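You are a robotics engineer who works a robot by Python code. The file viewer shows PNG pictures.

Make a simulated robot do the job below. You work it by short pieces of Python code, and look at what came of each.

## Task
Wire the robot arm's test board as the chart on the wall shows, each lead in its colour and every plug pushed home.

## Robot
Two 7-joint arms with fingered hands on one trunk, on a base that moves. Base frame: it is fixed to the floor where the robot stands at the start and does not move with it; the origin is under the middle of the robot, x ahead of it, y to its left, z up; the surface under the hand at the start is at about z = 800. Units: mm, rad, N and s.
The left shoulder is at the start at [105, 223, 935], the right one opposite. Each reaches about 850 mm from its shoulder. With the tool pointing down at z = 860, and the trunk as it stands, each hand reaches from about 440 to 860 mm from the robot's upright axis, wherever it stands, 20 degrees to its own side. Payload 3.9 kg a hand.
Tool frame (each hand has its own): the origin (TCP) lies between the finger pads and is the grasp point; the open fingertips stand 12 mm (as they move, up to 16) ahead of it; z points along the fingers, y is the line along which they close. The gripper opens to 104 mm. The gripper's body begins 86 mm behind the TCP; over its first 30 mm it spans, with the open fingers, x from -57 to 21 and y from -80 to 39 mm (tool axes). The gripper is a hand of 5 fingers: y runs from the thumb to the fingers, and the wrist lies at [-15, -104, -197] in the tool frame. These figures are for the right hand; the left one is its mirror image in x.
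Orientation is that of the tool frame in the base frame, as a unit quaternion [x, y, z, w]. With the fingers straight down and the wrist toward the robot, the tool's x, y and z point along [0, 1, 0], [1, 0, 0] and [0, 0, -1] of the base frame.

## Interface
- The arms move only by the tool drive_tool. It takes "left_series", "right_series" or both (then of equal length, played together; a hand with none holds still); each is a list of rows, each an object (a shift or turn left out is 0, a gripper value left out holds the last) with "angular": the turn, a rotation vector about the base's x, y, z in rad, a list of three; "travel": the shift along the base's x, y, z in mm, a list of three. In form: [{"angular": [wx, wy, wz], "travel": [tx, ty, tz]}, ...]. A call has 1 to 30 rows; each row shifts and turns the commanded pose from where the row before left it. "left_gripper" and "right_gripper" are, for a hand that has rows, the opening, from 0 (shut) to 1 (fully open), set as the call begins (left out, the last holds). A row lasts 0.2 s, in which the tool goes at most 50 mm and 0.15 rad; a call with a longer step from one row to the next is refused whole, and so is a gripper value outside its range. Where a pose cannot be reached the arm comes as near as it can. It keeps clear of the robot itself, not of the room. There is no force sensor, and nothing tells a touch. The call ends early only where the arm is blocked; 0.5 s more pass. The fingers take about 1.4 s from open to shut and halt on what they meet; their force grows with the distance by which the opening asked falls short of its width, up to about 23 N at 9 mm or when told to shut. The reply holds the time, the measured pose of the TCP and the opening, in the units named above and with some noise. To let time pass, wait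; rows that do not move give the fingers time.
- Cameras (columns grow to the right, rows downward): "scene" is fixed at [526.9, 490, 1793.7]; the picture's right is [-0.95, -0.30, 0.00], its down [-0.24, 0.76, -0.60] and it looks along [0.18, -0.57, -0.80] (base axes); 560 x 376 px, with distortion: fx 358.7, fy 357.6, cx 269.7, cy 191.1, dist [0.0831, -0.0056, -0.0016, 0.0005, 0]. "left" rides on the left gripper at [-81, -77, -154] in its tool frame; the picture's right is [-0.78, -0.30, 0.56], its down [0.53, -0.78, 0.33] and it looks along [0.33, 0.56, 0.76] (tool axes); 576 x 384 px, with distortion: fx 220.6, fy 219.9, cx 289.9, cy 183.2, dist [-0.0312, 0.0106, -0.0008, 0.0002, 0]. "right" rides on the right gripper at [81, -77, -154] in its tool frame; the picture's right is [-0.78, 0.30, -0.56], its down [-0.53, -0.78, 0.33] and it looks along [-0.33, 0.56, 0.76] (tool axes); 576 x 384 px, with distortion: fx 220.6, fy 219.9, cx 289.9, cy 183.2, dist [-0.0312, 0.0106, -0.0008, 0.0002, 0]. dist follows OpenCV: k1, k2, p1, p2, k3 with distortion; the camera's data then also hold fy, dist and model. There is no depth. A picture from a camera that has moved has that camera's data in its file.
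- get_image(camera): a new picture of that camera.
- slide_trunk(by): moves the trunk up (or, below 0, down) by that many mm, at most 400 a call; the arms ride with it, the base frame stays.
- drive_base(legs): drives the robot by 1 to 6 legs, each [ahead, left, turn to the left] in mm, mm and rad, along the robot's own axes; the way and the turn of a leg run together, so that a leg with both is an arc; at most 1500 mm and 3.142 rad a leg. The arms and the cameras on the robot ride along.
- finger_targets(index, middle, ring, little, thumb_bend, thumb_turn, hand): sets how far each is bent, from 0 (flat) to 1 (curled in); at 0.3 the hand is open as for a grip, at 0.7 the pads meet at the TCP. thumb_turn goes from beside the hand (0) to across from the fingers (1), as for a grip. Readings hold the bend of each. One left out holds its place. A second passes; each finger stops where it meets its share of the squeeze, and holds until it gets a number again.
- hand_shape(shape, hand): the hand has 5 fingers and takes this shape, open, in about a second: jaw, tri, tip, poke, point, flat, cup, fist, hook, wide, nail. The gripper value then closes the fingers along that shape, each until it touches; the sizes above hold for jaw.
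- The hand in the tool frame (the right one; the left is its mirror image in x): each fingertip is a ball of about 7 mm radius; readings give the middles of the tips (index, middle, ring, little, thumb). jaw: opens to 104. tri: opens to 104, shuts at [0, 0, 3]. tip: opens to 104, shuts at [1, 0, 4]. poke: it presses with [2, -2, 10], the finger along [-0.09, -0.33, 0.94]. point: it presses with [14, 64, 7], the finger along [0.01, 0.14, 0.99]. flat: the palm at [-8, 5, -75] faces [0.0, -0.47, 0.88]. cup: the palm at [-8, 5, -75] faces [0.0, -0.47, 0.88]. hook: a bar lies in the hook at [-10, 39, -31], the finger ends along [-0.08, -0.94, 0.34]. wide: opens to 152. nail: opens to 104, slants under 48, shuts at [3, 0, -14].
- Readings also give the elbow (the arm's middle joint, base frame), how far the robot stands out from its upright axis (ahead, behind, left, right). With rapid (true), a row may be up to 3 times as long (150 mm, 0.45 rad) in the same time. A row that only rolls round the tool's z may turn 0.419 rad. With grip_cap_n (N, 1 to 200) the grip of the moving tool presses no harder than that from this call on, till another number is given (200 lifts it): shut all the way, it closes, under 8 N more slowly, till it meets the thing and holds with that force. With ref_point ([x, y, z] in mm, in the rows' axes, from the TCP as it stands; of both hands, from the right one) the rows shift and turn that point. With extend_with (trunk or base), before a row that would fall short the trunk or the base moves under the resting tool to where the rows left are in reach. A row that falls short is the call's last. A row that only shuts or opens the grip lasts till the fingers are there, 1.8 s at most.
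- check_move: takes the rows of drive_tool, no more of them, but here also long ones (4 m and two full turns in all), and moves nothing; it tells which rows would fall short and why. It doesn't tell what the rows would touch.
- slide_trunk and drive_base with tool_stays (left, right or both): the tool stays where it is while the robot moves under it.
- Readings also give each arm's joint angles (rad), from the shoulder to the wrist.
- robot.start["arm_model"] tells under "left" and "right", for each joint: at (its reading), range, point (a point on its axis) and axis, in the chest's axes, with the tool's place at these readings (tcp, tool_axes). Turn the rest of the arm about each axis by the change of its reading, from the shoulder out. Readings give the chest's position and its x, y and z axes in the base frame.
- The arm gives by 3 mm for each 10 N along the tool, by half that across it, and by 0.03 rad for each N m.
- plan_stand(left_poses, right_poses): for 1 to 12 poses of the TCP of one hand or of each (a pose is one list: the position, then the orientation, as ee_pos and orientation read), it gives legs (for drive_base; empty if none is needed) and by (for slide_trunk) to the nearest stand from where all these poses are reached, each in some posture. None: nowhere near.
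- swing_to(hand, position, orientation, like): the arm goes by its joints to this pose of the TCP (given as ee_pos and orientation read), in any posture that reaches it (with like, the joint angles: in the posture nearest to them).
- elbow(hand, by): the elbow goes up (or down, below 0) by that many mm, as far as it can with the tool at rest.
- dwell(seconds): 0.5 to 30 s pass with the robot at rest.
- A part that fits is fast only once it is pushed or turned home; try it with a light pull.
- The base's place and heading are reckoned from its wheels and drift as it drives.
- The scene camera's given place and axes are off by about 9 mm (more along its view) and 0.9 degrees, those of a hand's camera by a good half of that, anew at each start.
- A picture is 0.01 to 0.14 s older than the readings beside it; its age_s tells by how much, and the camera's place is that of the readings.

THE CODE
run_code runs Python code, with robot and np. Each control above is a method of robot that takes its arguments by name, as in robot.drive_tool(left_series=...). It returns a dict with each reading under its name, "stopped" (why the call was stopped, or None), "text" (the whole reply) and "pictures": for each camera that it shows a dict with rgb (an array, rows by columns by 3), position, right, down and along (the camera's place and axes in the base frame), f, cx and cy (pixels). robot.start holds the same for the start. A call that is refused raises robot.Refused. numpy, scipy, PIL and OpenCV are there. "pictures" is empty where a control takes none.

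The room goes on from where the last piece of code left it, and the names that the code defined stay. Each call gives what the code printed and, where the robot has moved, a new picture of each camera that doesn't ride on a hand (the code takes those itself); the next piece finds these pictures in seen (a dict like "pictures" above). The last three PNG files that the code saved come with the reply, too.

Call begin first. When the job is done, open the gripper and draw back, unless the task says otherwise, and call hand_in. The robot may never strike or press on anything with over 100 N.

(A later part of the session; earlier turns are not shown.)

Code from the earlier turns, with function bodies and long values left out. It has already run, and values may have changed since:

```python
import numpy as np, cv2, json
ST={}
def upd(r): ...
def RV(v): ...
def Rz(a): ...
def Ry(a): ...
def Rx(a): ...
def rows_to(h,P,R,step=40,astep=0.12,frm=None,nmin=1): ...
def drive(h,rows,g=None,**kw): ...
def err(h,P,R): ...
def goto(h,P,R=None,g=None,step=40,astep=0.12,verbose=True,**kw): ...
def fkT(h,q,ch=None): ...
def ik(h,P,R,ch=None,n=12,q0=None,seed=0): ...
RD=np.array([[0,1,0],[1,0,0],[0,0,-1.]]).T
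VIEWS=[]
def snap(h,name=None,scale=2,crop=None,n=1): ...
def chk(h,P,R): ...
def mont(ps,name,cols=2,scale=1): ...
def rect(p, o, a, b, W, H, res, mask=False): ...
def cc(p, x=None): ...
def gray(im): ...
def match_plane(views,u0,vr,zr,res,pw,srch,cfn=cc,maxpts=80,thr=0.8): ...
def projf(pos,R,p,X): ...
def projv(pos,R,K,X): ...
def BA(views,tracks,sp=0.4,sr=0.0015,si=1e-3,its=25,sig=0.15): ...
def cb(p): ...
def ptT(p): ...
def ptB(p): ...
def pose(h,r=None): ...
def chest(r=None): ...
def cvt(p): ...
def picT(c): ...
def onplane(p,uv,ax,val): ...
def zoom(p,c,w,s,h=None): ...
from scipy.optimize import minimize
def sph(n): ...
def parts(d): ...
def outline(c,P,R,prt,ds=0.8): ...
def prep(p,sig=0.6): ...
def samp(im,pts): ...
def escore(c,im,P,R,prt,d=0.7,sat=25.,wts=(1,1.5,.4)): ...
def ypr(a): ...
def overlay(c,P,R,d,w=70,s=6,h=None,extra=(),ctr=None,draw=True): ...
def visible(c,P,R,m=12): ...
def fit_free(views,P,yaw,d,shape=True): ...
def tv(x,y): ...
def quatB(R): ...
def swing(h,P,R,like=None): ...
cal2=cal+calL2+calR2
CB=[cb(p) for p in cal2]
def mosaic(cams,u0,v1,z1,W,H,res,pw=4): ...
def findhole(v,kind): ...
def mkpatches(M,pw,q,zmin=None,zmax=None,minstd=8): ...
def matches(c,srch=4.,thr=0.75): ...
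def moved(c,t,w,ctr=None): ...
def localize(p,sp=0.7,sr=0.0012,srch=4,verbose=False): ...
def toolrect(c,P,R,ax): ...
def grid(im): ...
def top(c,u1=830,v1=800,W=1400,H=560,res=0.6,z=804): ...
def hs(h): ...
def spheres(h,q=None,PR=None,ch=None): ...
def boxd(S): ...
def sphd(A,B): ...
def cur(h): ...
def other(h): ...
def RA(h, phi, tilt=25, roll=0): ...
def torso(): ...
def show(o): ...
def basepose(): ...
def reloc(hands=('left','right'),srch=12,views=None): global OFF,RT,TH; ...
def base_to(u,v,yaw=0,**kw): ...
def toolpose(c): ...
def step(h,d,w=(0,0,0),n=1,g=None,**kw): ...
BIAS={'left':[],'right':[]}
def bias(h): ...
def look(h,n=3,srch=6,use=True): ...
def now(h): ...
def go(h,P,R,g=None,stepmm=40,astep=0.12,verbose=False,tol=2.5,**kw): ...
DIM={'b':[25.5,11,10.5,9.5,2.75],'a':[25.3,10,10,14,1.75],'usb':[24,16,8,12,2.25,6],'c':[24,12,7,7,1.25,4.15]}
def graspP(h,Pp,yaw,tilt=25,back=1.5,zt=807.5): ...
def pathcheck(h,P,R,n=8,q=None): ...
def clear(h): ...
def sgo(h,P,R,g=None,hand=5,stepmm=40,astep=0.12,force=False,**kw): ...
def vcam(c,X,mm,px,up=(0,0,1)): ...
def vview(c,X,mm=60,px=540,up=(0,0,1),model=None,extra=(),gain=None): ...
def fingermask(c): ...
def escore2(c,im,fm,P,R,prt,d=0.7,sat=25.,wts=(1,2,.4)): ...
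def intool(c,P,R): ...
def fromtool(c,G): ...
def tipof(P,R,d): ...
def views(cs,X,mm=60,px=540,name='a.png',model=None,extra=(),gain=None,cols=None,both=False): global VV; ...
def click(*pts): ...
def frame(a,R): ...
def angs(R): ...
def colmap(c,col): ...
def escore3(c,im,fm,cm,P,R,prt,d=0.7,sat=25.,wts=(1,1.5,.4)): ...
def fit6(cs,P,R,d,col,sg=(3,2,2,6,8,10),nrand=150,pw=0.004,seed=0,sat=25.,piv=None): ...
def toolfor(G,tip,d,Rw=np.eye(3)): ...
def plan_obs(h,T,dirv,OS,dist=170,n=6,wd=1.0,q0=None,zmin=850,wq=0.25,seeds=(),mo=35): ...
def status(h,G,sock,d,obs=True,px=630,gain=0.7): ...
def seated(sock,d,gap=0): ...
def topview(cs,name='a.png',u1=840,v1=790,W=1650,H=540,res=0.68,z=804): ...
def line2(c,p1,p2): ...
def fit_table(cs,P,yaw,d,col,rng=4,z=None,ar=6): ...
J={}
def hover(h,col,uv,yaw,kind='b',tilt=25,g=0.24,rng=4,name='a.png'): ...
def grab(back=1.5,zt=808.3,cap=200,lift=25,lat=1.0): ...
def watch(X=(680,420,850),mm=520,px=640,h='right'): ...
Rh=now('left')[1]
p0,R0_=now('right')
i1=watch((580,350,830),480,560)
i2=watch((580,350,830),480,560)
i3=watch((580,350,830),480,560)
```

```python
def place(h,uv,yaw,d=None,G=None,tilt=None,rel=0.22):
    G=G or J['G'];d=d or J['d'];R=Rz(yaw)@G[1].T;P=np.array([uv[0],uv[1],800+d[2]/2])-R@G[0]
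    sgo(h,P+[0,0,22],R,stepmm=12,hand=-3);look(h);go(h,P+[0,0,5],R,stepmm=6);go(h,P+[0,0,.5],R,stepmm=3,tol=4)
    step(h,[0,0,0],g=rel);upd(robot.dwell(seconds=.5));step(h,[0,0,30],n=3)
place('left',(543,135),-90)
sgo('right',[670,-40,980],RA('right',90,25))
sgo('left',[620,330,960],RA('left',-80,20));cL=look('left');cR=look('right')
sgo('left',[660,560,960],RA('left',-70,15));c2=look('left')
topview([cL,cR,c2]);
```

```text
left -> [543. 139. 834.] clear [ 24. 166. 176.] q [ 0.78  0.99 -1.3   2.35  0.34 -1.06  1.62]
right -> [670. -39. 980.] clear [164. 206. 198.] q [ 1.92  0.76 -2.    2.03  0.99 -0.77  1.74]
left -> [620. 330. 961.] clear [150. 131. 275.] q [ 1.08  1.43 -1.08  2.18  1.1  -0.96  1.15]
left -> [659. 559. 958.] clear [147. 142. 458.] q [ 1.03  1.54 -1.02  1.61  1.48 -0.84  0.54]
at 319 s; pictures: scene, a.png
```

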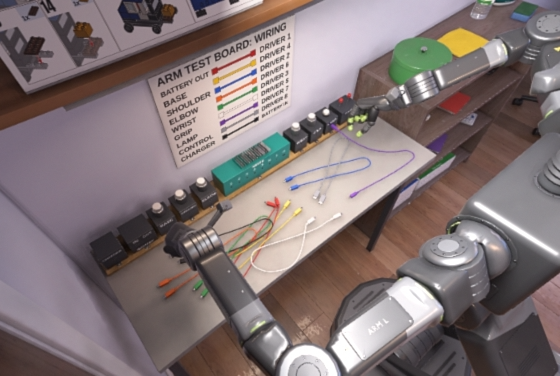

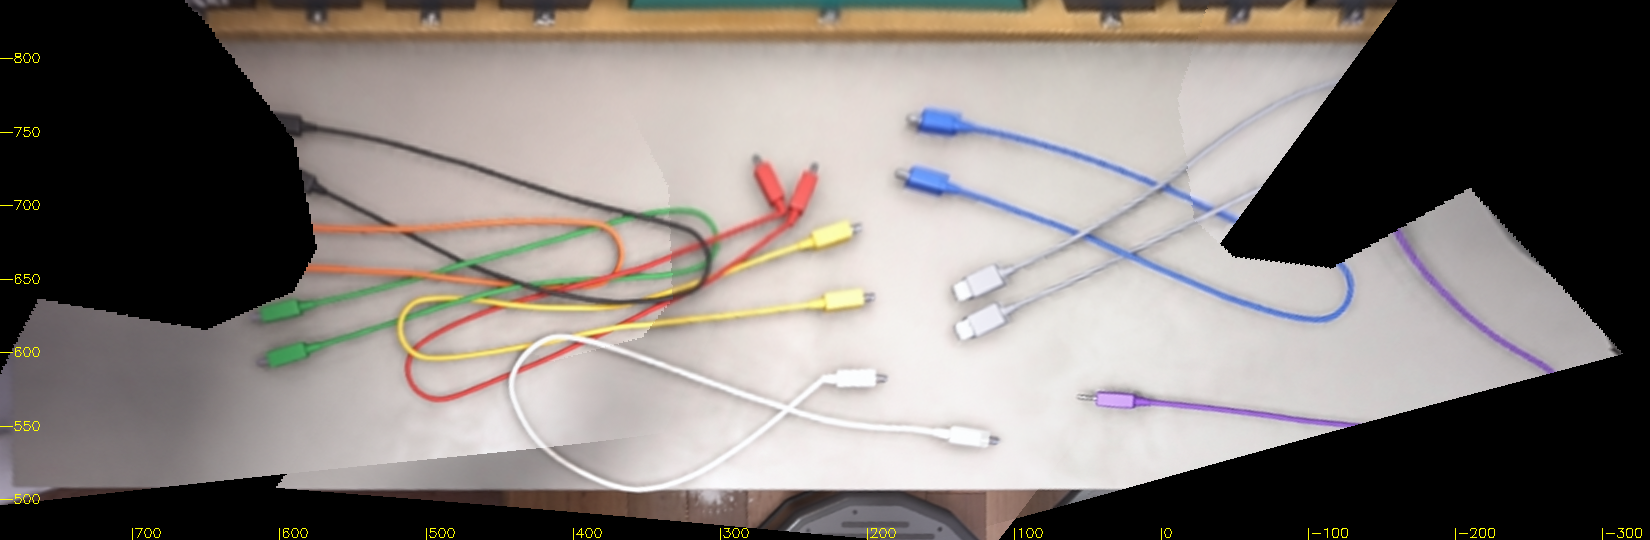

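```python
BV=[]
for P,R in [([735,660,880],RA('left',-95,5)),([725,700,860],Ry(-25)@RA('left',-80,0)),([740,690,850],Ry(-35)@RA('left',-70,0))]:
    sgo('left',P,R);BV.append(look('left',6));print(ptT(ST['left_elbow']),BV[-1]['nm'])
views(BV,[738,598,803],mm=90,px=560,gain=.6)
```

```text
left -> [735. 659. 883.] clear [ 55.  97. 408.] q [ 1.24  1.   -1.    0.5   1.74 -1.06 -0.75]
[ 387.043  525.673 1103.4  ] 22
left -> [724. 699. 860.] clear [ 44.  41. 443.] q [ 0.65  1.24 -0.76  0.94  2.21 -0.35 -0.81]
[ 283.891  565.073 1073.5  ] 23
left -> [740. 691. 849.] clear [ 32.  64. 443.] q [ 0.44  1.16 -0.53  1.01  2.36 -0.12 -0.89]
[ 274.469  553.986 1037.6  ] 8
at 324 s; pictures: scene, a.png
```

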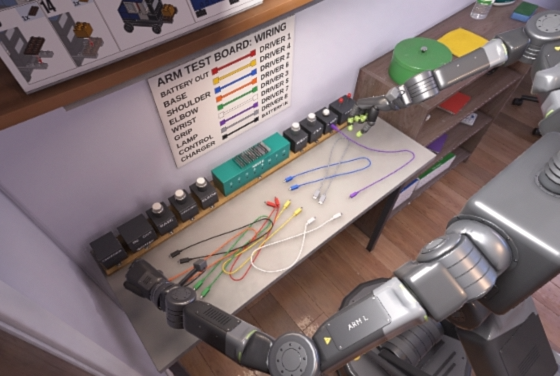

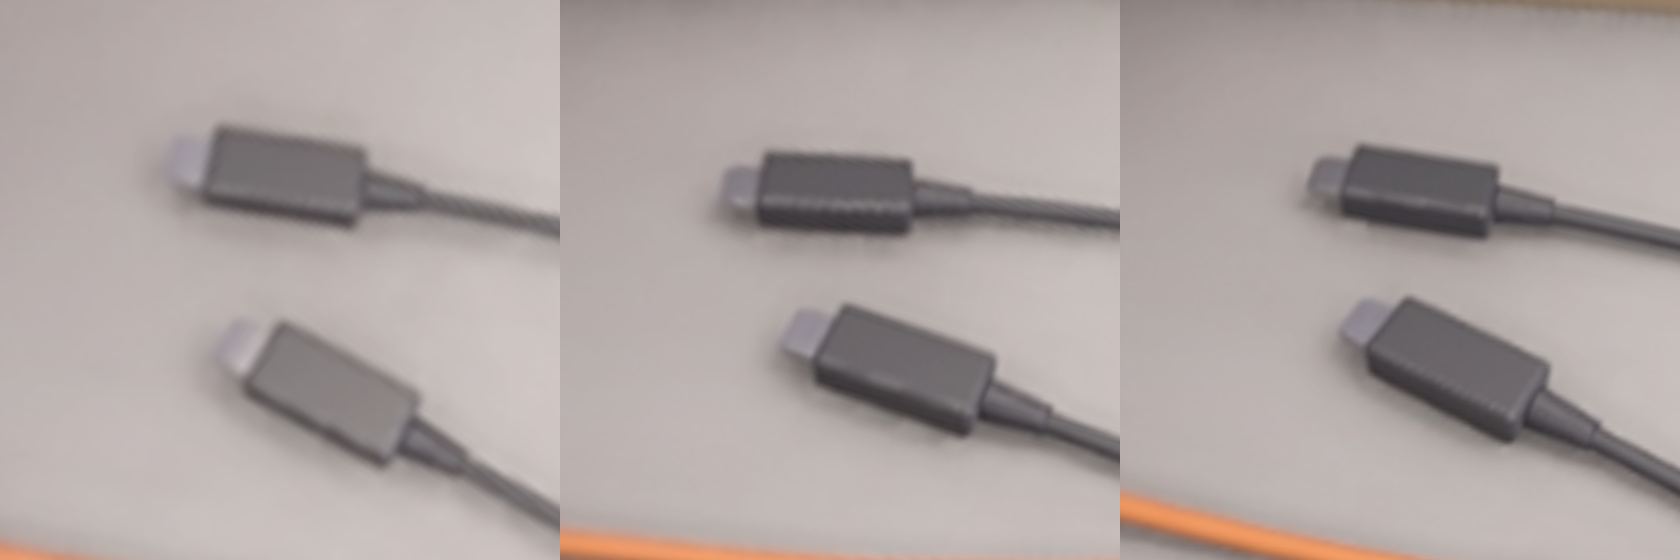

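```python
def fit_dims(cs,P,yaw,d,col=None,fixz=True):
    fms=[fingermask(c) for c in cs];cms=[colmap(c,col) for c in cs];ims=[prep(c) for c in cs];d=list(d)
    def f(x):
        dd=list(x[3:7])+d[4:];prt=parts(dd);return -np.mean([escore3(c,im,fm,cm,np.array([x[0],x[1],800+dd[2]/2]),Rz(x[2]*4),prt,.7,wts=(1,1,0)) for c,im,fm,cm in zip(cs,ims,fms,cms)])
    x=np.r_[P[:2],yaw/4,d[:4]];o=minimize(f,x,method='Nelder-Mead',options=dict(initial_simplex=np.r_[[x],x+np.eye(7)*.7],xatol=.03,fatol=1e-4,maxfev=600));x=o.x
    print(x[:2],x[2]*4,x[3:],-o.fun);return np.array([x[0],x[1],800+x[5]/2]),x[2]*4,list(x[3:7])+d[4:]
P1,y1=fit_table(BV,[755,598],88,DIM['c'],None,rng=8);P1,y1,d1=fit_dims(BV,P1,y1,DIM['c'])
P2,y2=fit_table(BV,[717,587],65,DIM['c'],None,rng=8);P2,y2,d2=fit_dims(BV,P2,y2,DIM['c'])
GV=[c for c in CB+[localize(p) for p in VIEWS[len(cal2):] if p['h']=='left' and abs(p['position'][2]-911)<4] if visible(c,np.array([648,123,804.]),Rz(112))]
GV=sorted(GV,key=lambda c:np.linalg.norm(c['position']-[648,123,804]))[:6]
P3,y3=fit_table(GV,[648.5,123],112,DIM['usb'],None,rng=4);P3,y3,d3=fit_dims(GV,P3,y3,DIM['usb'])
mont([vview(c,P2,50,400,model=(P2,Rz(y2),d2),gain=.6) for c in BV]+[vview(c,P3,50,400,model=(P3,Rz(y3),d3)) for c in GV[:3]],'a.png',3)
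sgo('left',[660,560,960],RA('left',-70,15));sgo('left',[660,420,960],RA('left',-70,15))
base_to(185,190);BIAS['left'].clear();BIAS['right'].clear();reloc()
```

```text
plug [756.5 597.8] yaw 81.8 score 0.37
[755.632 597.91 ] 82.6051343980233 [25.856 11.075  9.366  5.435] 0.4453436523083387
plug [719.5 588.7] yaw 63.3 score 0.31
[719.304 589.009] 63.10370171994614 [25.502 12.451  8.075  6.059] 0.36153050205627046
plug [651.3 118.7] yaw 114.0 score 0.29
[649.23  120.661] 111.25384806261832 [21.938 12.746  9.7   10.449] 0.31378891523836117
left -> [661. 559. 960.] clear [148. 124. 456.] q [ 0.28  1.36 -0.08  1.6   1.33 -1.04  0.49]
left -> [659. 421. 959.] clear [149. 126. 334.] q [ 0.47  1.21 -0.25  1.97  1.   -1.26  0.93]
reloc [28, 89] shift [-0.501 -4.872] mrad 1.5 med 0.06
reloc [27, 87] shift [-0.128 -0.077] mrad 0.5 med 0.06
base [181.802 187.108  -0.267]
at 331 s; pictures: scene, a.png
```

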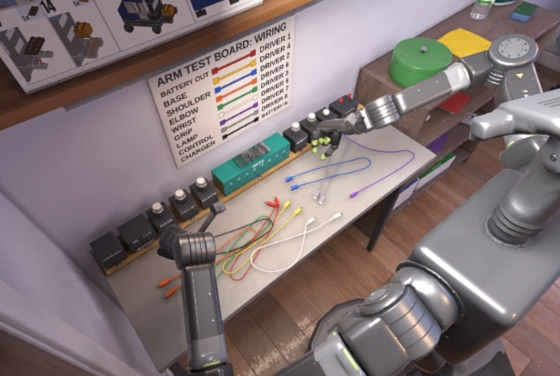

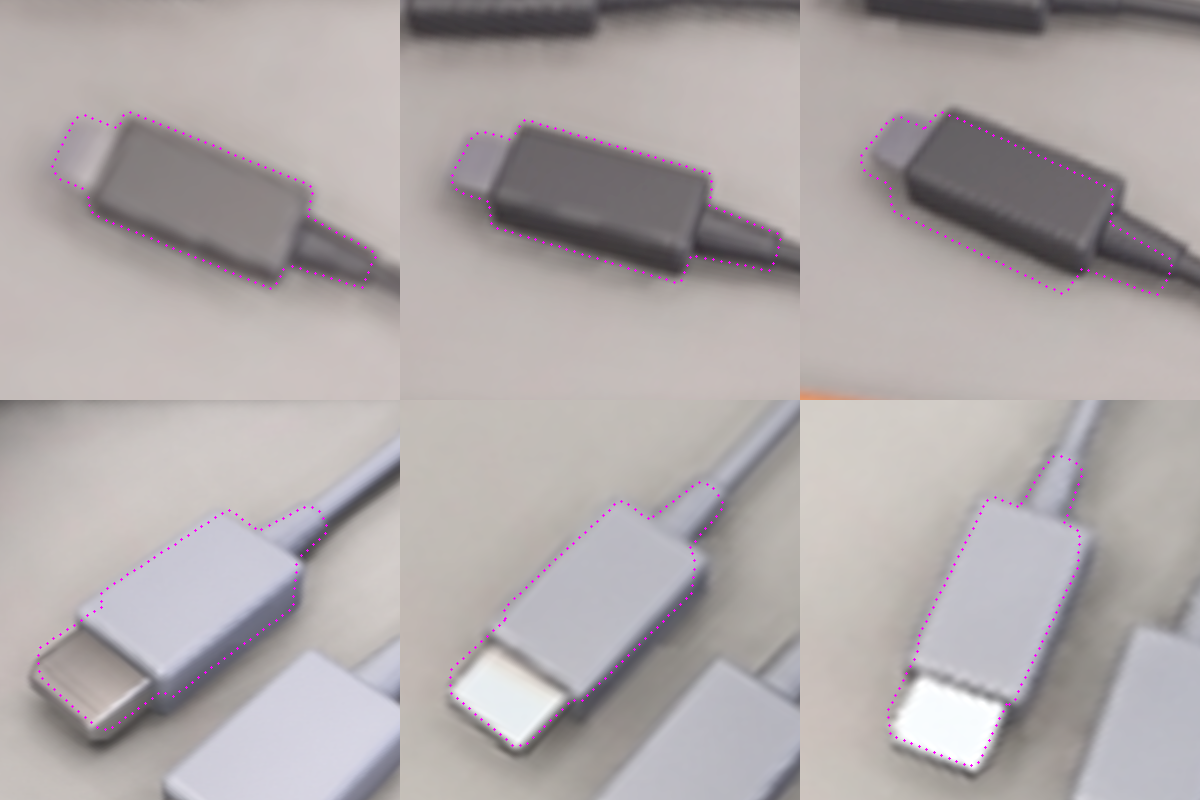

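```python
DIM['c']=[25,11.8,7,6.5,1.25,4.15];DIM['usb']=[25,15.5,8,11.5,2.25,6]
print(clear('left'),ptT(ST['left_elbow']))
upd(robot.elbow(hand='left',by=-140));print(clear('left'),ptT(ST['left_elbow']),ST['left_joint angles'])
def graspP(h,Pp,yaw,tilt=25,back=1.5,zt=807.5,mode='A'):
    R=RA(h,yaw+(0 if mode=='A' else 180),tilt);G=np.array(Pp,float)-Rz(yaw)@[back,0,0];G[2]=zt
    return G-R@[0,-0.3,3.3],R
def hover(h,col,uv,yaw,kind='b',tilt=25,g=0.24,rng=4,name='a.png',mode='A',ar=6):
    d=DIM[kind];Pp=np.array([uv[0],uv[1],800+d[2]/2]);P,R=graspP(h,Pp,yaw,tilt,mode=mode);ax=Rz(yaw)[:,0]*(1 if mode=='A' else -1)
    sgo(h,P-ax*40+[0,0,65],R,g=g);c1=look(h)
    go(h,P-ax*30+[0,0,28],R,stepmm=20);c2=look(h)
    Pp,yaw=fit_table([c1,c2],Pp,yaw,d,col,rng,ar=ar);print('matches',c1['nm'],c2['nm'],'bias',bias(h).round(1),'clear',clear(h))
    J.clear();J.update(h=h,col=col,d=d,Pp=Pp,yaw=yaw,tilt=tilt,cs=[c1,c2],mode=mode)
    views([c1,c2],Pp,mm=80,px=420,model=(Pp,Rz(yaw),d,(255,0,255)),name=name,gain=.7 if col=='black' else None)
def grab(back=1.5,zt=808.3,cap=200,lift=25,lat=1.0,name='a.png'):
    h,d,Pp,yaw=J['h'],J['d'],J['Pp'],J['yaw'];P,R=graspP(h,Pp,yaw,J['tilt'],back,zt,J['mode']);P=P+R[:,1]*lat
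    go(h,P+[0,0,14],R,stepmm=15);look(h);go(h,P+[0,0,3],R,stepmm=6);go(h,P,R,stepmm=3,tol=4.5);c1=look(h,use=False)
    print('tips',(c1['Pt']+c1['tips'][[0,4]]@c1['Rt'].T).round(1).tolist())
    step(h,[0,0,0],g=0,grip_cap_n=cap);upd(robot.dwell(seconds=0.5));c2=look(h,use=False)
    tm=c2['tips'][[0,4]].mean(0);Pl,Rl=intool(c2,Pp,Rz(yaw));Pl[1]=tm[1]+.3;J['G']=(Pl,Rl)
    step(h,[0,0,lift],n=4);c3=look(h);print('width',ST[h+'_width'],ST[h+'_fingertips'][0],ST[h+'_fingertips'][4])
    mont([vview(c,c['Pt']+c['Rt']@[0,0,5],70,400,model=(*fromtool(c,J['G']),d),gain=.7 if J['col']=='black' else None) for c in(c1,c2,c3)],name,3)
hover('left','black',(755.5,598),83,'c',tilt=0,mode='B')
```

```text
[145. -15. 334.] [ 273.461  713.371 1060.8  ]
[144. 108. 335.] [329.572 588.906 920.4  ] [0.468, 0.569, 0.255, 1.965, 0.607, -1.766, 0.449]
left -> [761. 637. 876.] clear [ 40.  81. 397.] q [ 0.7   0.64  0.    1.3   0.73 -1.37 -0.28]
plug [755.7 598.5] yaw 84.0 score 0.41
matches 15 12 bias [-1.7  0.5  1.6] clear [ 27.  89. 397.]
at 336 s; pictures: scene, a.png
```

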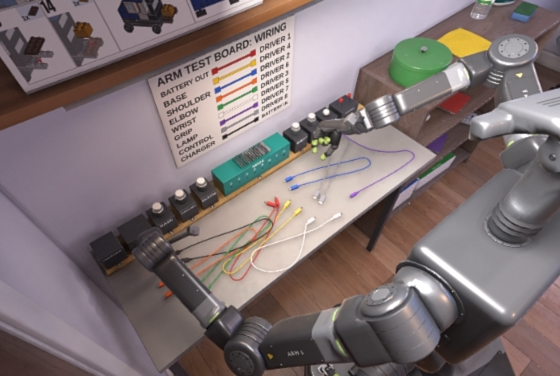

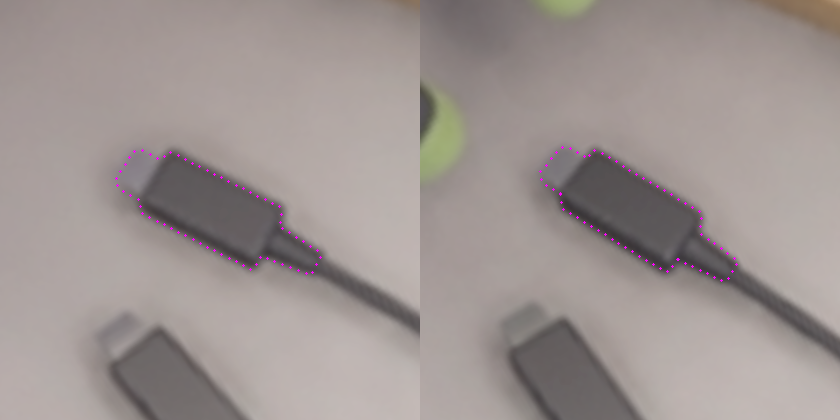

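```python
step('left',[0,0,0],g=0.205)
grab(back=0,zt=807)
```

```text
tips [[774.9, 597.2, 810.1], [739.3, 601.3, 812.4]]
width 10.3 [-1.7, 5.0, 0.7] [-0.1, -7.5, 0.7]
at 342 s; pictures: scene, a.png
```

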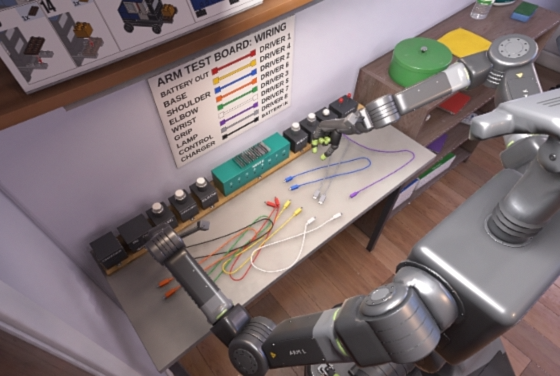

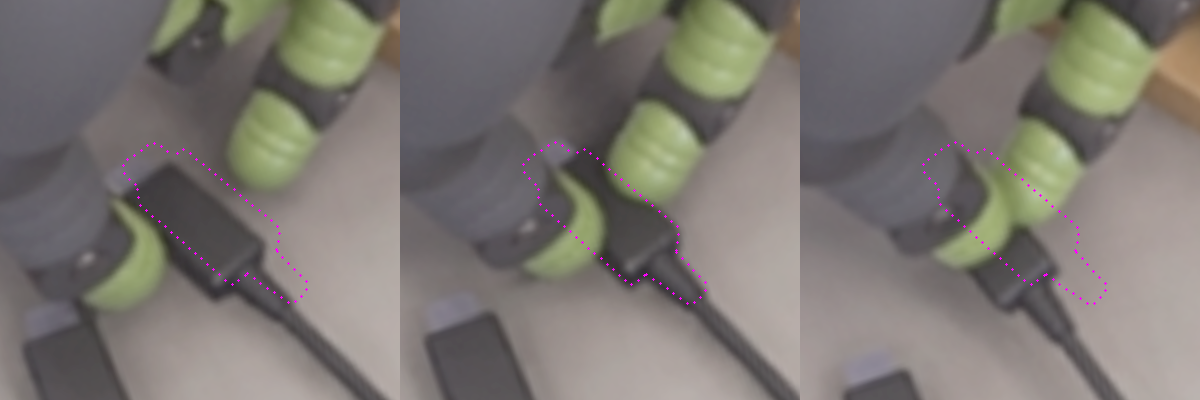

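```python
step('left',[0,0,0],g=0.2);step('left',[-20,0,60],n=3)
sgo('left',[660,420,960],RA('left',-85,20));sgo('left',[600,250,1000],Rx(-45)@RD)
upd(robot.hand_shape(shape='nail',hand='right'))
sgo('right',[610,120,1010],Rz(25)@Rx(40)@RD,g=0.22)
ims=[]
for g in(0.22,0.11):
    step('right',[0,0,0],g=g);upd(robot.dwell(seconds=.5));a=look('left',4);cr=look('right');print(ST['right_fingertips'],ST['right_width'])
    i1=toolrect(a,cr['Pt'],cr['Rt'],0);ims.append(cv2.addWeighted(i1,.7,grid(i1),.3,0))
mont(ims,'a.png',2)
```

```text
left -> [662. 421. 961.] clear [149. 102. 220.] q [ 0.53  0.39  0.03  2.07  0.63 -1.79  0.5 ]
left -> [ 599.  249. 1000.] clear [188. 101. 128.] q [ 0.44  0.23 -0.16  2.31  0.71 -1.64  0.93]
right -> [ 609.  118. 1009.] clear [200. 228. 107.] q [ 1.87  0.96 -1.92  2.03  1.84 -0.48  0.7 ]
[[2.3, 18.8, -14.3], [-8.4, -4.3, -46.8], [-25.3, -6.9, -54.9], [-37.3, -7.9, -60.9], [2.4, -20.6, -15.4]] 23.3
[[3.2, 12.4, -14.5], [-8.0, -3.1, -47.2], [-25.3, -6.9, -54.9], [-34.9, -8.1, -61.1], [1.9, -13.9, -14.3]] 12.1
at 356 s; pictures: scene, a.png
```

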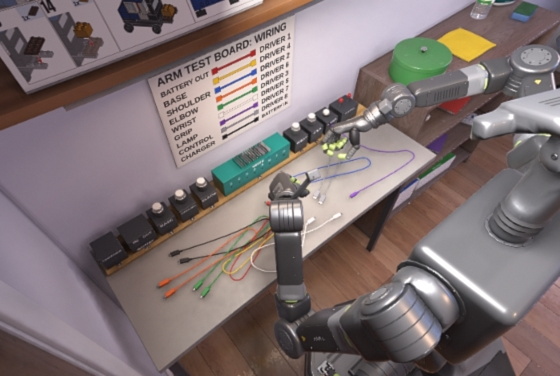

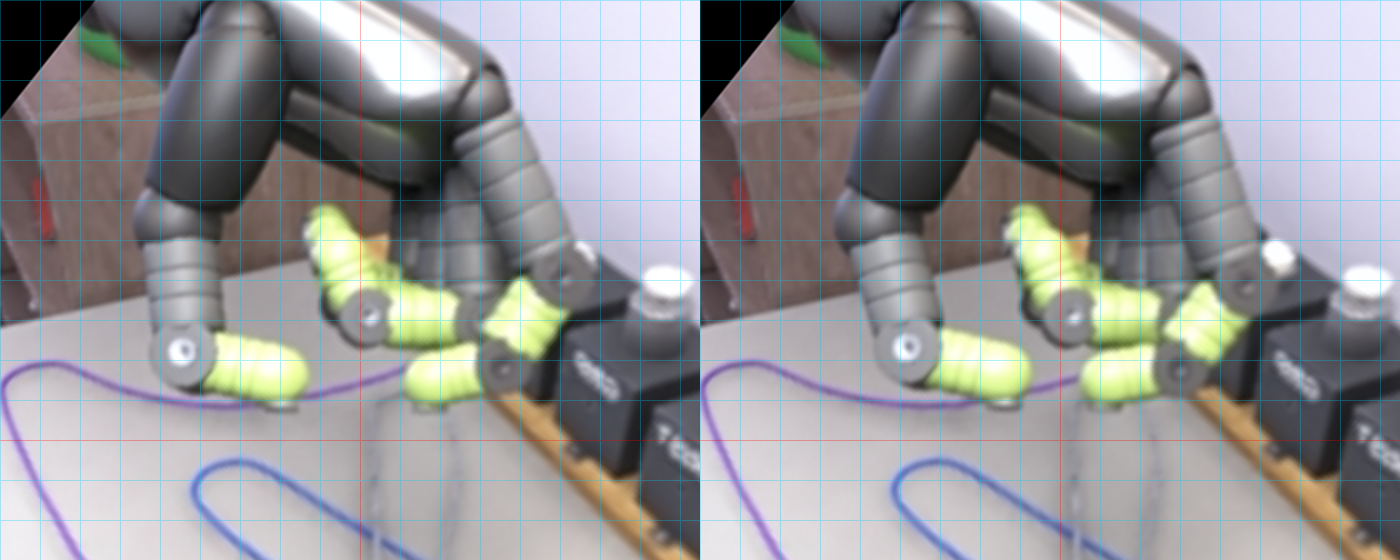

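```python
upd(robot.hand_shape(shape='tip',hand='right'))
sgo('right',[660,60,980],RA('right',90,25),g=0.2)
sgo('left',[660,420,960],RA('left',-85,15))
def graspP(h,Pp,yaw,tilt=25,back=1.5,zt=807.5,mode='A',lev=2.5):
    R=RA(h,yaw+(0 if mode=='A' else 180),tilt);ax=np.cross(R[:,1],[0,0,1]);R=RV(ax/np.linalg.norm(ax)*np.radians(lev))@R
    G=np.array(Pp,float)-Rz(yaw)@[back,0,0];G[2]=zt
    return G-R@[0,-0.3,3.3],R
print(graspP('left',[755,598,803],83,0,mode='B')[1][:,1])
hover('left','black',(754,598),83,'c',tilt=0,mode='B',g=0.205,rng=6,name='b.png',ar=10)
grab(back=0,zt=806,cap=6,lat=0)
```

```text
right -> [660.  60. 980.] clear [172. 231. 176.] q [ 2.03  0.92 -2.1   2.1   1.07 -0.7   1.6 ]
left -> [659. 421. 961.] clear [149. 117. 253.] q [ 0.57  0.56 -0.15  2.1   0.68 -1.74  0.66]
[ 0.992 -0.122  0.044]
left -> [758. 638. 875.] clear [ 41.  59. 440.] q [ 0.66  0.75 -0.12  1.34  0.86 -1.25 -0.19]
plug [757.4 597.9] yaw 74.3 score 0.43
matches 15 12 bias [-1.3  1.2  1.6] clear [ 27.  70. 440.]
left at [757.5 597.7 815.5] err [-0.   0.1 -3.1] [ 0.1 -0.2 -0. ] q [0.595, 0.686, -0.166, 1.286, 0.916, -1.145, -0.351] elb [356. 614. 954.]
left at [757.6 597.8 815.2] err [-0.1  0.1 -5.9] [ 0.1 -0.2 -0.1] q [0.599, 0.684, -0.168, 1.278, 0.918, -1.143, -0.354] elb [362. 614. 953.]
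tips [[773.4, 593.2, 811.9], [739.6, 602.3, 811.6]]
width 2.2 [-2.0, -0.4, 2.2] [0.3, -7.4, 1.1]
at 372 s; pictures: scene, b.png, a.png
```

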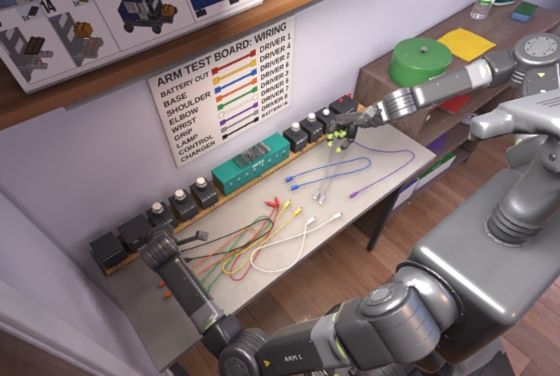

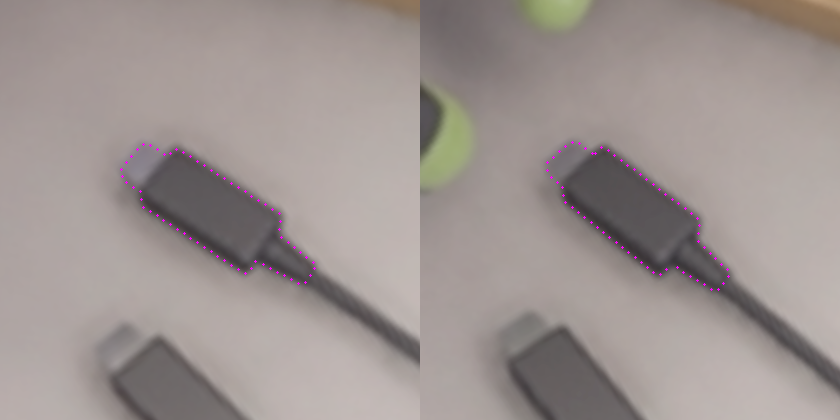

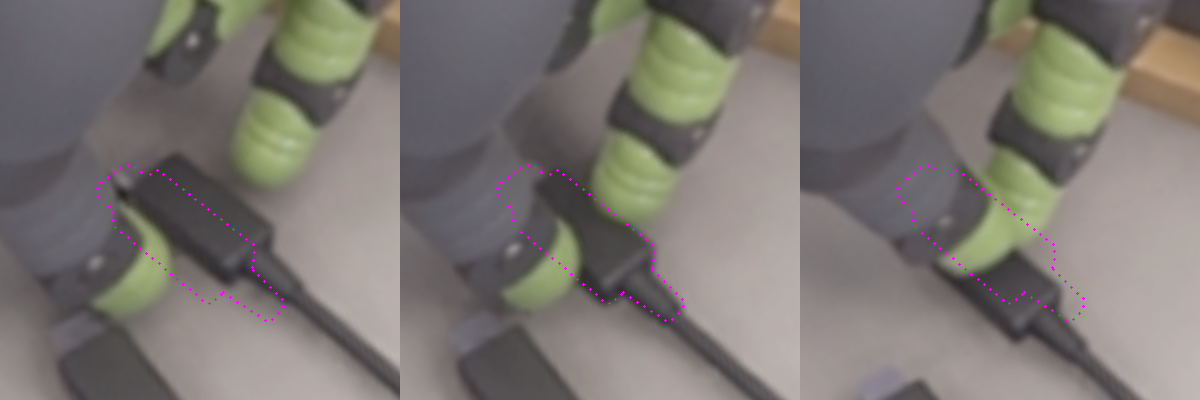

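```python
step('left',[0,0,0],g=0.2,grip_cap_n=200);step('left',[-10,0,50],n=3)
def touchtest(h,uv,R,z0=816,n=7):
    t=np.array(ST[h+'_fingertips'])[[0,4]].mean(0);P=np.array([uv[0],uv[1],z0])-R@t
    sgo(h,P+[0,0,30],R);look(h);go(h,P,R,stepmm=10);look(h);out=[]
    for i in range(n):
        step(h,[0,0,-1.6]);c=look(h,2,use=False);out.append((c['Pt']+c['tips'][[0,4]]@c['Rt'].T)[:,2].round(1).tolist()+[c['nm']])
    print(out);step(h,[0,0,40],n=2)
touchtest('left',(760,420),graspP('left',[0,0,0],-90,0)[1])
touchtest('left',(760,420),graspP('left',[0,0,0],-90,25)[1])
upd(robot.hand_shape(shape='nail',hand='left'));step('left',[0,0,0],g=0.22)
touchtest('left',(750,380),RA('left',-90,0))
print(bias('left'))
```

```text
left -> [759. 420. 851.] clear [ 34.  98. 242.] q [ 0.63  0.42 -0.36  1.65  0.35 -1.4   0.37]
[[814.5, 814.1, 7], [812.4, 811.9, 6], [811.7, 811.2, 6], [811.5, 811.0, 6], [811.7, 811.2, 6], [811.6, 811.1, 6], [811.4, 811.1, 6]]
left -> [762. 421. 851.] clear [ 26.  97. 323.] q [ 0.55  0.43 -0.13  1.54  0.76 -1.24  0.26]
[[814.7, 813.6, 21], [812.7, 812.4, 22], [811.8, 811.8, 19], [812.3, 812.7, 22], [812.0, 812.4, 22], [812.0, 812.4, 22], [812.4, 812.6, 22]]
left -> [752. 381. 832.] clear [ 19.  88. 202.] q [ 0.62  0.35 -0.43  1.63  0.29 -1.42  0.43]
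[[814.6, 815.5, 7], [813.2, 814.1, 6], [811.1, 812.0, 6], [809.0, 809.8, 6], [808.9, 809.7, 6], [808.6, 809.4, 6], [808.1, 809.4, 6]]
[-1.3    1.53   1.436]
at 400 s; pictures: scene
```

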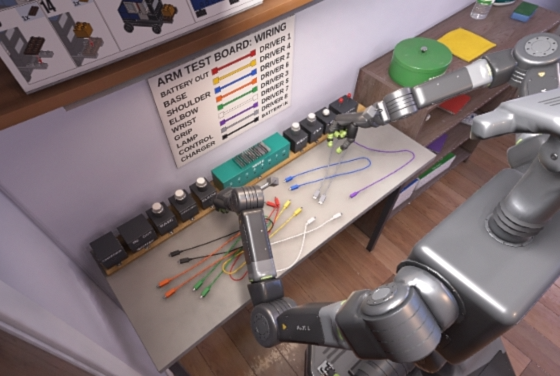

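```python
step('left',[-20,0,30],n=2)
upd(robot.hand_shape(shape='tip',hand='left'))
hover('left','black',(755,598),78,'c',tilt=0,mode='B',g=0.205,rng=6,name='b.png',ar=10)
h='left';P,R=graspP(h,J['Pp'],J['yaw'],0,0,810.3,'B')
go(h,P+[0,0,12],R,stepmm=15);go(h,P,R,stepmm=4);step(h,[0,0,0],g=0,grip_cap_n=5);print(ST['left_width'])
step(h,[2,55,0],w=[0,0,np.radians(90-J['yaw'])],n=10);print(ST['left_width'])
step(h,[0,0,0],g=0.2,grip_cap_n=200);step(h,[-10,0,50],n=3)
upd(robot.hand_shape(shape='nail',hand='left'))
sgo(h,[750,700,850],RA('left',-90,0),g=0.23);c=look(h)
Pp,yaw=fit_table([c],[757,653],88,DIM['c'],None,rng=10,ar=10)
views([c],[740,630,803],mm=160,px=640,model=(Pp,Rz(yaw),DIM['c']),gain=.7)
```

```text
left -> [762. 637. 876.] clear [ 39.  62. 437.] q [ 0.69  0.74 -0.12  1.28  0.91 -1.26 -0.32]
plug [756.8 598.1] yaw 71.6 score 0.43
matches 15 12 bias [-1.6  1.4  1.4] clear [ 26.  70. 436.]
11.1
11.3
left -> [749. 699. 850.] clear [ 40.  39. 442.] q [ 0.66  0.77 -0.08  1.18  0.82 -1.21 -0.22]
plug [757.7 652.1] yaw 87.4 score 0.38
at 417 s; pictures: scene, b.png, a.png
```

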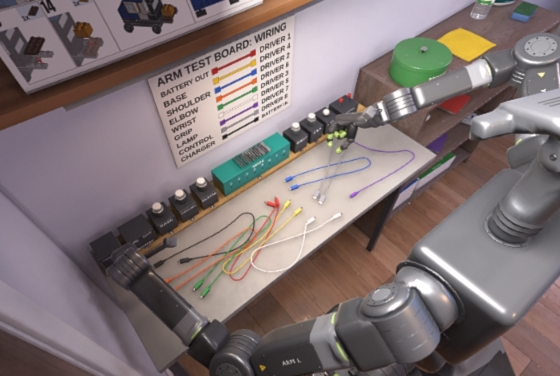

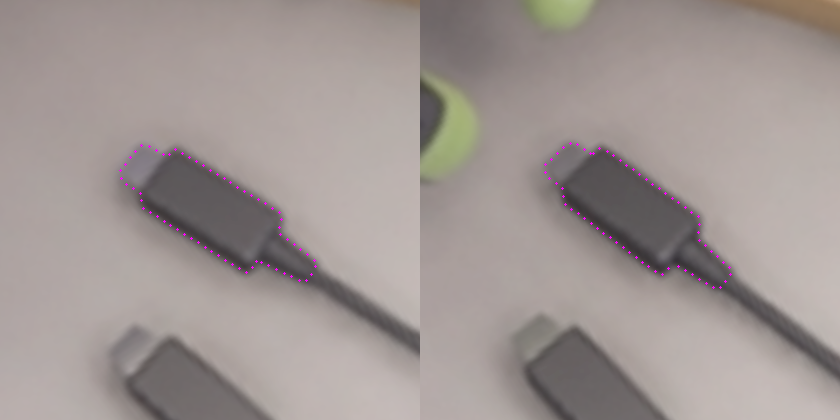

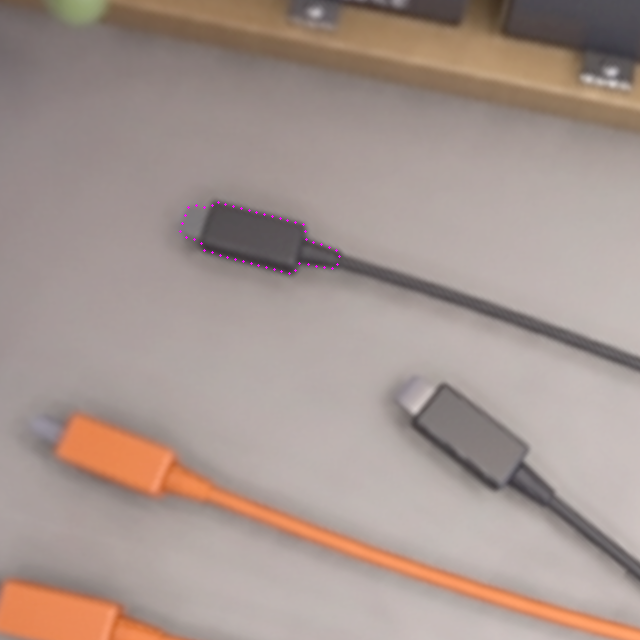

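```python
def ngrab(h,Pp,yaw,d,col,mode='A',tilt=0,back=0,zt=807.5,cap=5,lift=24,name='a.png',lat=0.5):
    R=RA(h,yaw+(0 if mode=='A' else 180),tilt);t=np.array([-2.5 if h=='left' else 2.5,-.8-lat,-14.8])
    Gp=np.array(Pp,float)-Rz(yaw)@[back,0,0];Gp[2]=zt;P=Gp-R@t
    go(h,P+[0,0,25],R,stepmm=15);look(h);go(h,P+[0,0,5],R,stepmm=6);look(h);go(h,P,R,stepmm=2,tol=4.5);c1=look(h,use=False)
    print('tips',(c1['Pt']+c1['tips'][[0,4]]@c1['Rt'].T).round(1).tolist())
    step(h,[0,0,0],g=0,grip_cap_n=cap);upd(robot.dwell(seconds=0.5));c2=look(h,use=False);print('width',ST[h+'_width'],ST[h+'_fingertips'][0],ST[h+'_fingertips'][4])
    tm=c2['tips'][[0,4]].mean(0);Pl,Rl=intool(c2,Pp,Rz(yaw));Pl[1]=tm[1]+.3
    J.clear();J.update(h=h,col=col,d=d,Pp=Pp,yaw=yaw,tilt=tilt,mode=mode,G=(Pl,Rl))
    step(h,[0,0,lift],n=3);c3=look(h);print('width',ST[h+'_width'],ST[h+'_fingertips'][0],ST[h+'_fingertips'][4])
    mont([vview(c,c['Pt']+c['Rt']@[0,0,-12],70,400,model=(*fromtool(c,J['G']),d),gain=.7 if J['col']=='black' else None) for c in(c1,c2,c3)],name,3)
ngrab('left',Pp,yaw,DIM['c'],'black','B')
```

```text
tips [[778.5, 651.5, 809.0], [739.7, 653.4, 810.0]]
width 10.8 [-4.1, 10.6, -14.5] [-3.1, -13.0, -16.1]
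width 9.5 [-4.1, 10.6, -14.5] [-2.4, -12.8, -15.4]
at 423 s; pictures: scene, a.png
```

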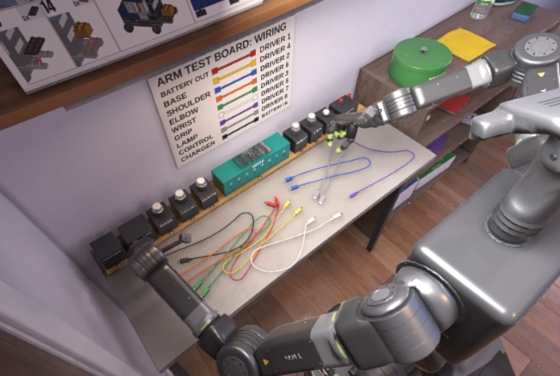

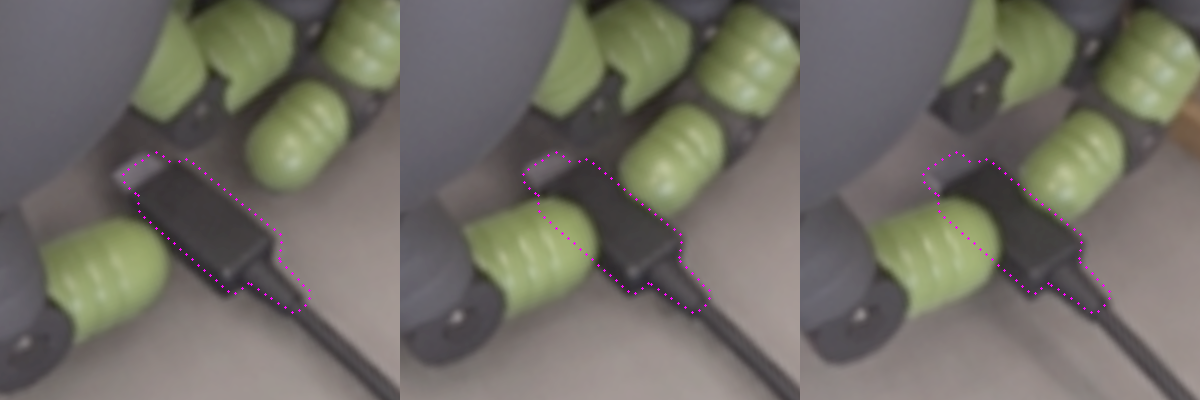

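```python
step('left',[-15,0,-10],n=2);ims=[]
for cap in(10,16,200):
    step('left',[0,0,0],g=0,grip_cap_n=cap);upd(robot.dwell(seconds=1.5));c=look('left',use=False);print(cap,ST['left_width'],ST['left_fingertips'][0],ST['left_fingertips'][4])
    ims.append(vview(c,c['Pt']+c['Rt']@[0,0,-12],70,400,model=(*fromtool(c,J['G']),J['d']),gain=.7))
mont(ims,'a.png',3)
```

```text
10 7.5 [-5.3, 9.9, -13.0] [-2.4, -12.8, -15.4]
16 7.5 [-2.7, 9.7, -13.7] [-3.4, -12.8, -14.3]
200 7.5 [-2.7, 9.7, -13.7] [-3.5, -12.6, -15.0]
at 430 s; pictures: scene, a.png
```

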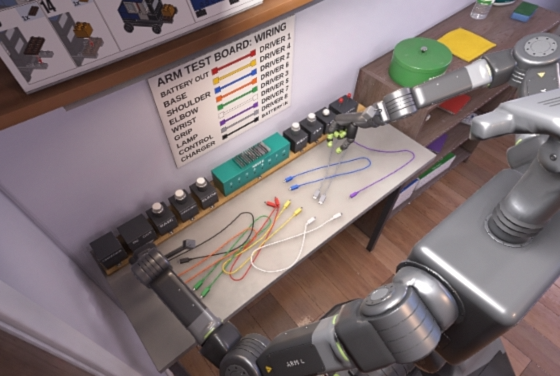

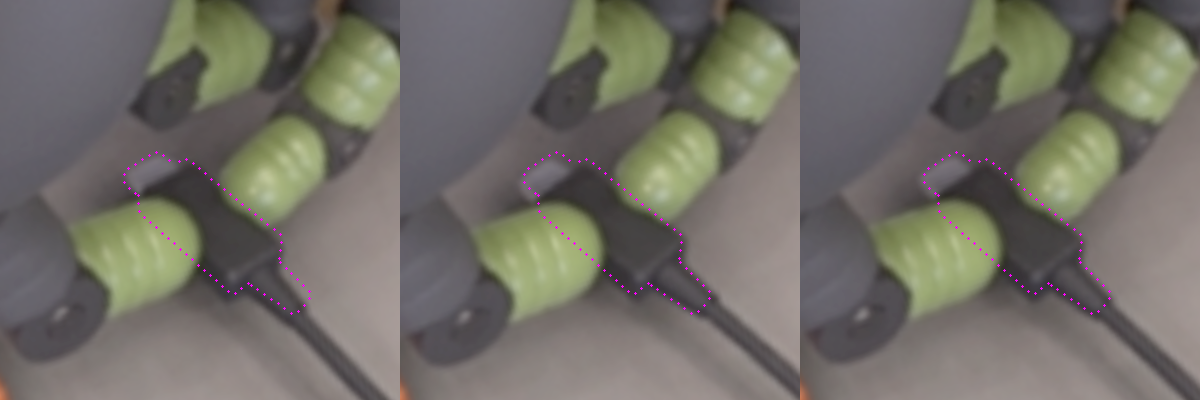

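```python
step('left',[0,0,0],g=0,grip_cap_n=16)
sgo('left',[700,610,920],RA('left',-90,5),stepmm=15)
base_to(182,80);BIAS['left'].clear();BIAS['right'].clear();reloc()
Robs=Rz(25)@Rx(12)@RA('right',95,38)
sgo('left',[660,470,1080],Ry(-25)@RA('left',-90,10),stepmm=20)
sgo('right',[700,130,930],Robs);i1=watch((670,480,850),400,560)
sgo('left',[640,450,1250],Ry(-45)@RA('left',-90,15),stepmm=15,hand=20);i2=watch((670,480,850),400,560)
sgo('left',[630,450,1330],Ry(-55)@RA('left',-90,20),stepmm=10,hand=20);i3=watch((670,480,850),400,560)
mont([i1,i2,i3],'a.png',3)
```

```text
left -> [699. 609. 920.] clear [108.  46. 426.] q [ 0.52  0.8  -0.    1.66  0.86 -1.46  0.11]
reloc [22, 61] shift [-0.905  2.021] mrad 1.8 med 0.06
base [185.27   78.033  -0.048]
left -> [ 661.  471. 1080.] clear [214. 140. 410.] q [ 0.41  0.84  0.36  2.07  1.   -1.42  0.24]
right -> [699. 130. 930.] clear [ 76. 178. 352.] q [ 1.38  0.52 -1.59  1.42  2.12 -0.51  0.22]
left -> [ 640.  450. 1250.] clear [101. 128. 415.] q [ 0.72  0.89  0.39  2.12  1.11 -1.4   0.33]
left -> [ 630.  451. 1330.] clear [ 67. 126. 446.] q [ 0.88  0.9   0.38  2.05  1.19 -1.32  0.31]
at 449 s; pictures: scene, a.png
```

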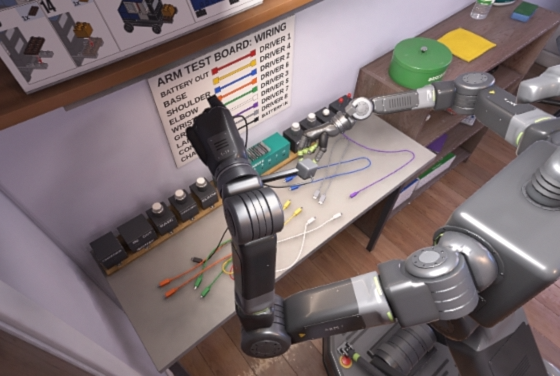

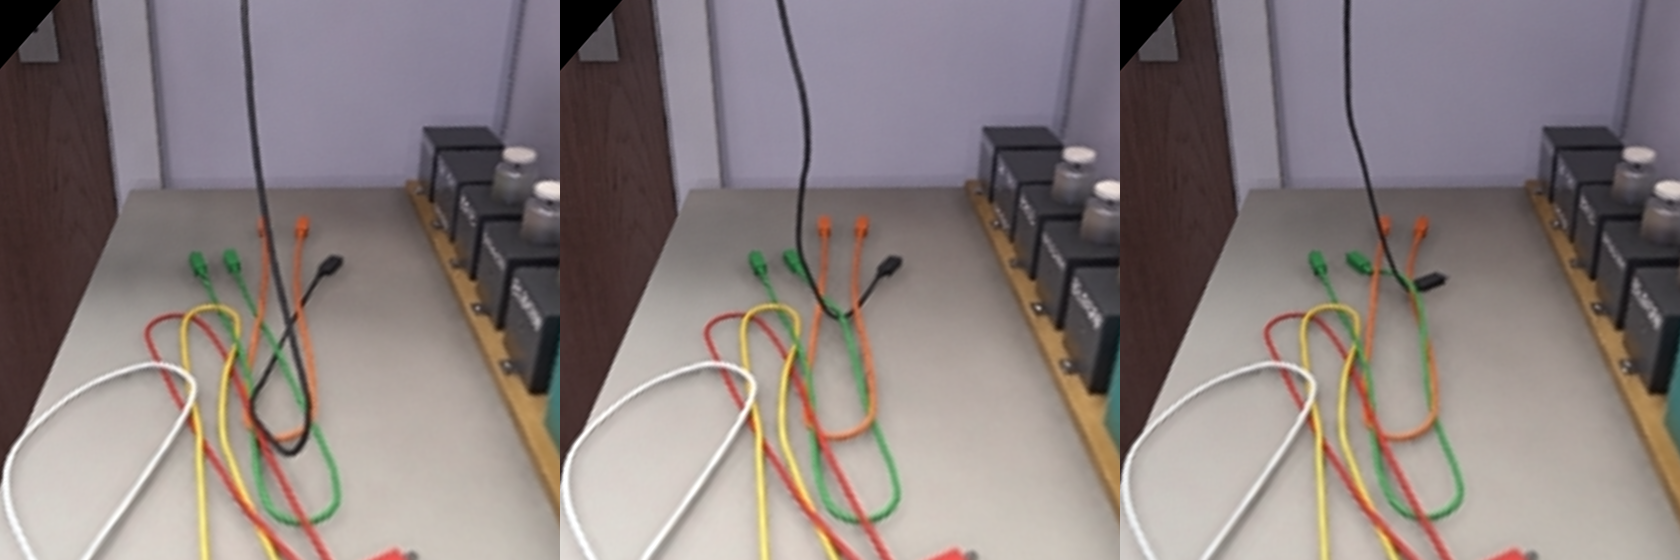

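```python
ims=[]
for u,v,z,t in((640,490,1365,58),(640,500,1395,60),(640,500,1425,62)):
    sgo('left',[u,v,z],Ry(-t)@RA('left',-90,20),stepmm=7,hand=20);ims.append(watch((680,520,850),280,560))
mont(ims,'a.png',3)
```

```text
left -> [ 640.  488. 1365.] clear [ 45. 120. 456.] q [ 1.    0.94  0.34  1.87  1.26 -1.28  0.18]
left -> [ 640.  501. 1395.] clear [ 42. 121. 455.] q [ 1.12  0.96  0.27  1.79  1.26 -1.28  0.16]
left -> [ 642.  500. 1424.] clear [ 41. 129. 454.] q [ 1.25  0.96  0.19  1.73  1.26 -1.27  0.15]
at 458 s; pictures: scene, a.png
```

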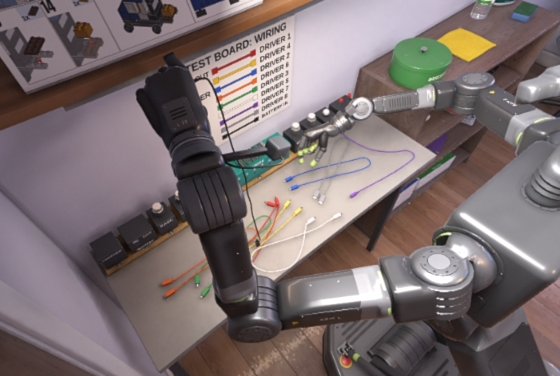

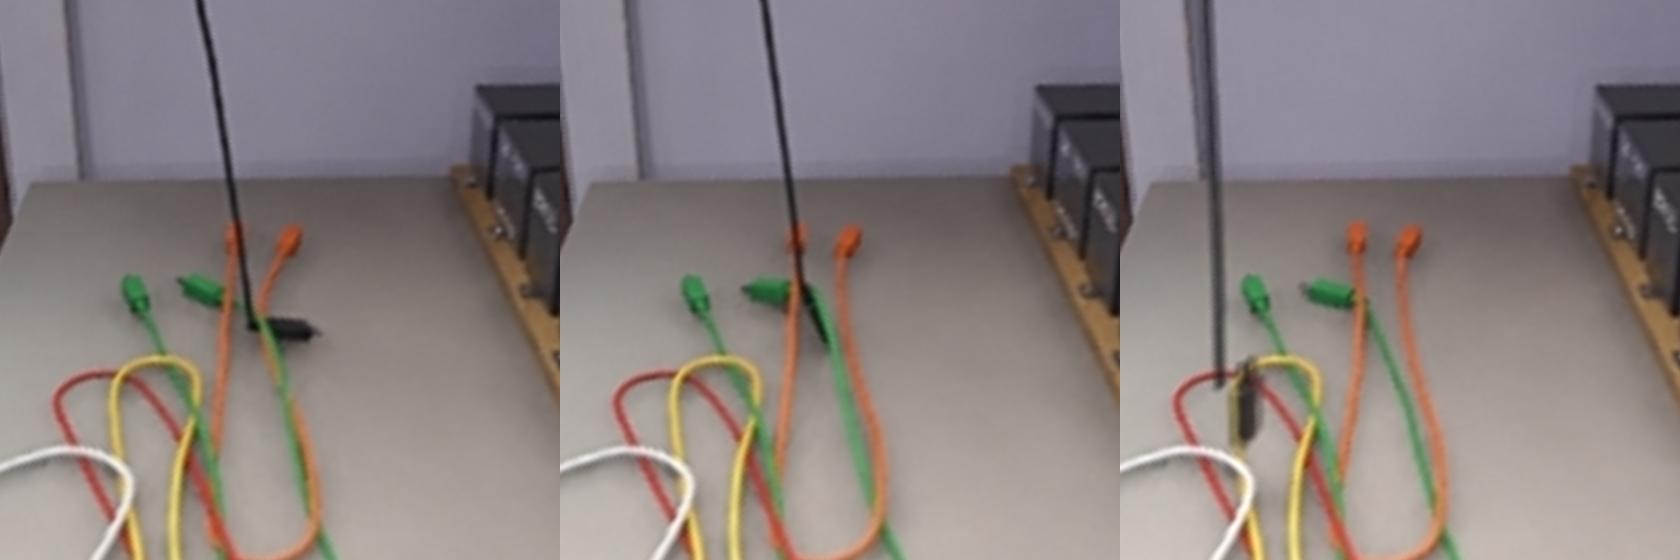

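```python
Rh=now('left')[1]
sgo('left',[600,520,1445],Rh,stepmm=5,hand=20)
sgo('left',[540,620,1445],Rh,stepmm=5,hand=20);upd(robot.dwell(seconds=15))
p0,R0_=now('right');sgo('right',[680,210,940],Rz(12)@R0_)
ims=[]
for i in range(3): upd(robot.dwell(seconds=.5));ims.append(vview(look('right',1,use=False),(580,600,850),300,500))
mont(ims,'a.png',3)
```

```text
left -> [ 599.  521. 1446.] clear [ 83. 124. 462.] q [ 1.32  1.04  0.22  1.7   1.34 -1.35  0.16]
left -> [ 541.  619. 1444.] clear [ 54.  80. 477.] q [ 1.32  1.17  0.38  1.45  1.5  -1.48 -0.08]
right -> [682. 210. 941.] clear [ 88. 179. 432.] q [ 1.36  0.27 -1.52  1.21  2.18 -0.69  0.08]
at 489 s; pictures: scene, a.png
```

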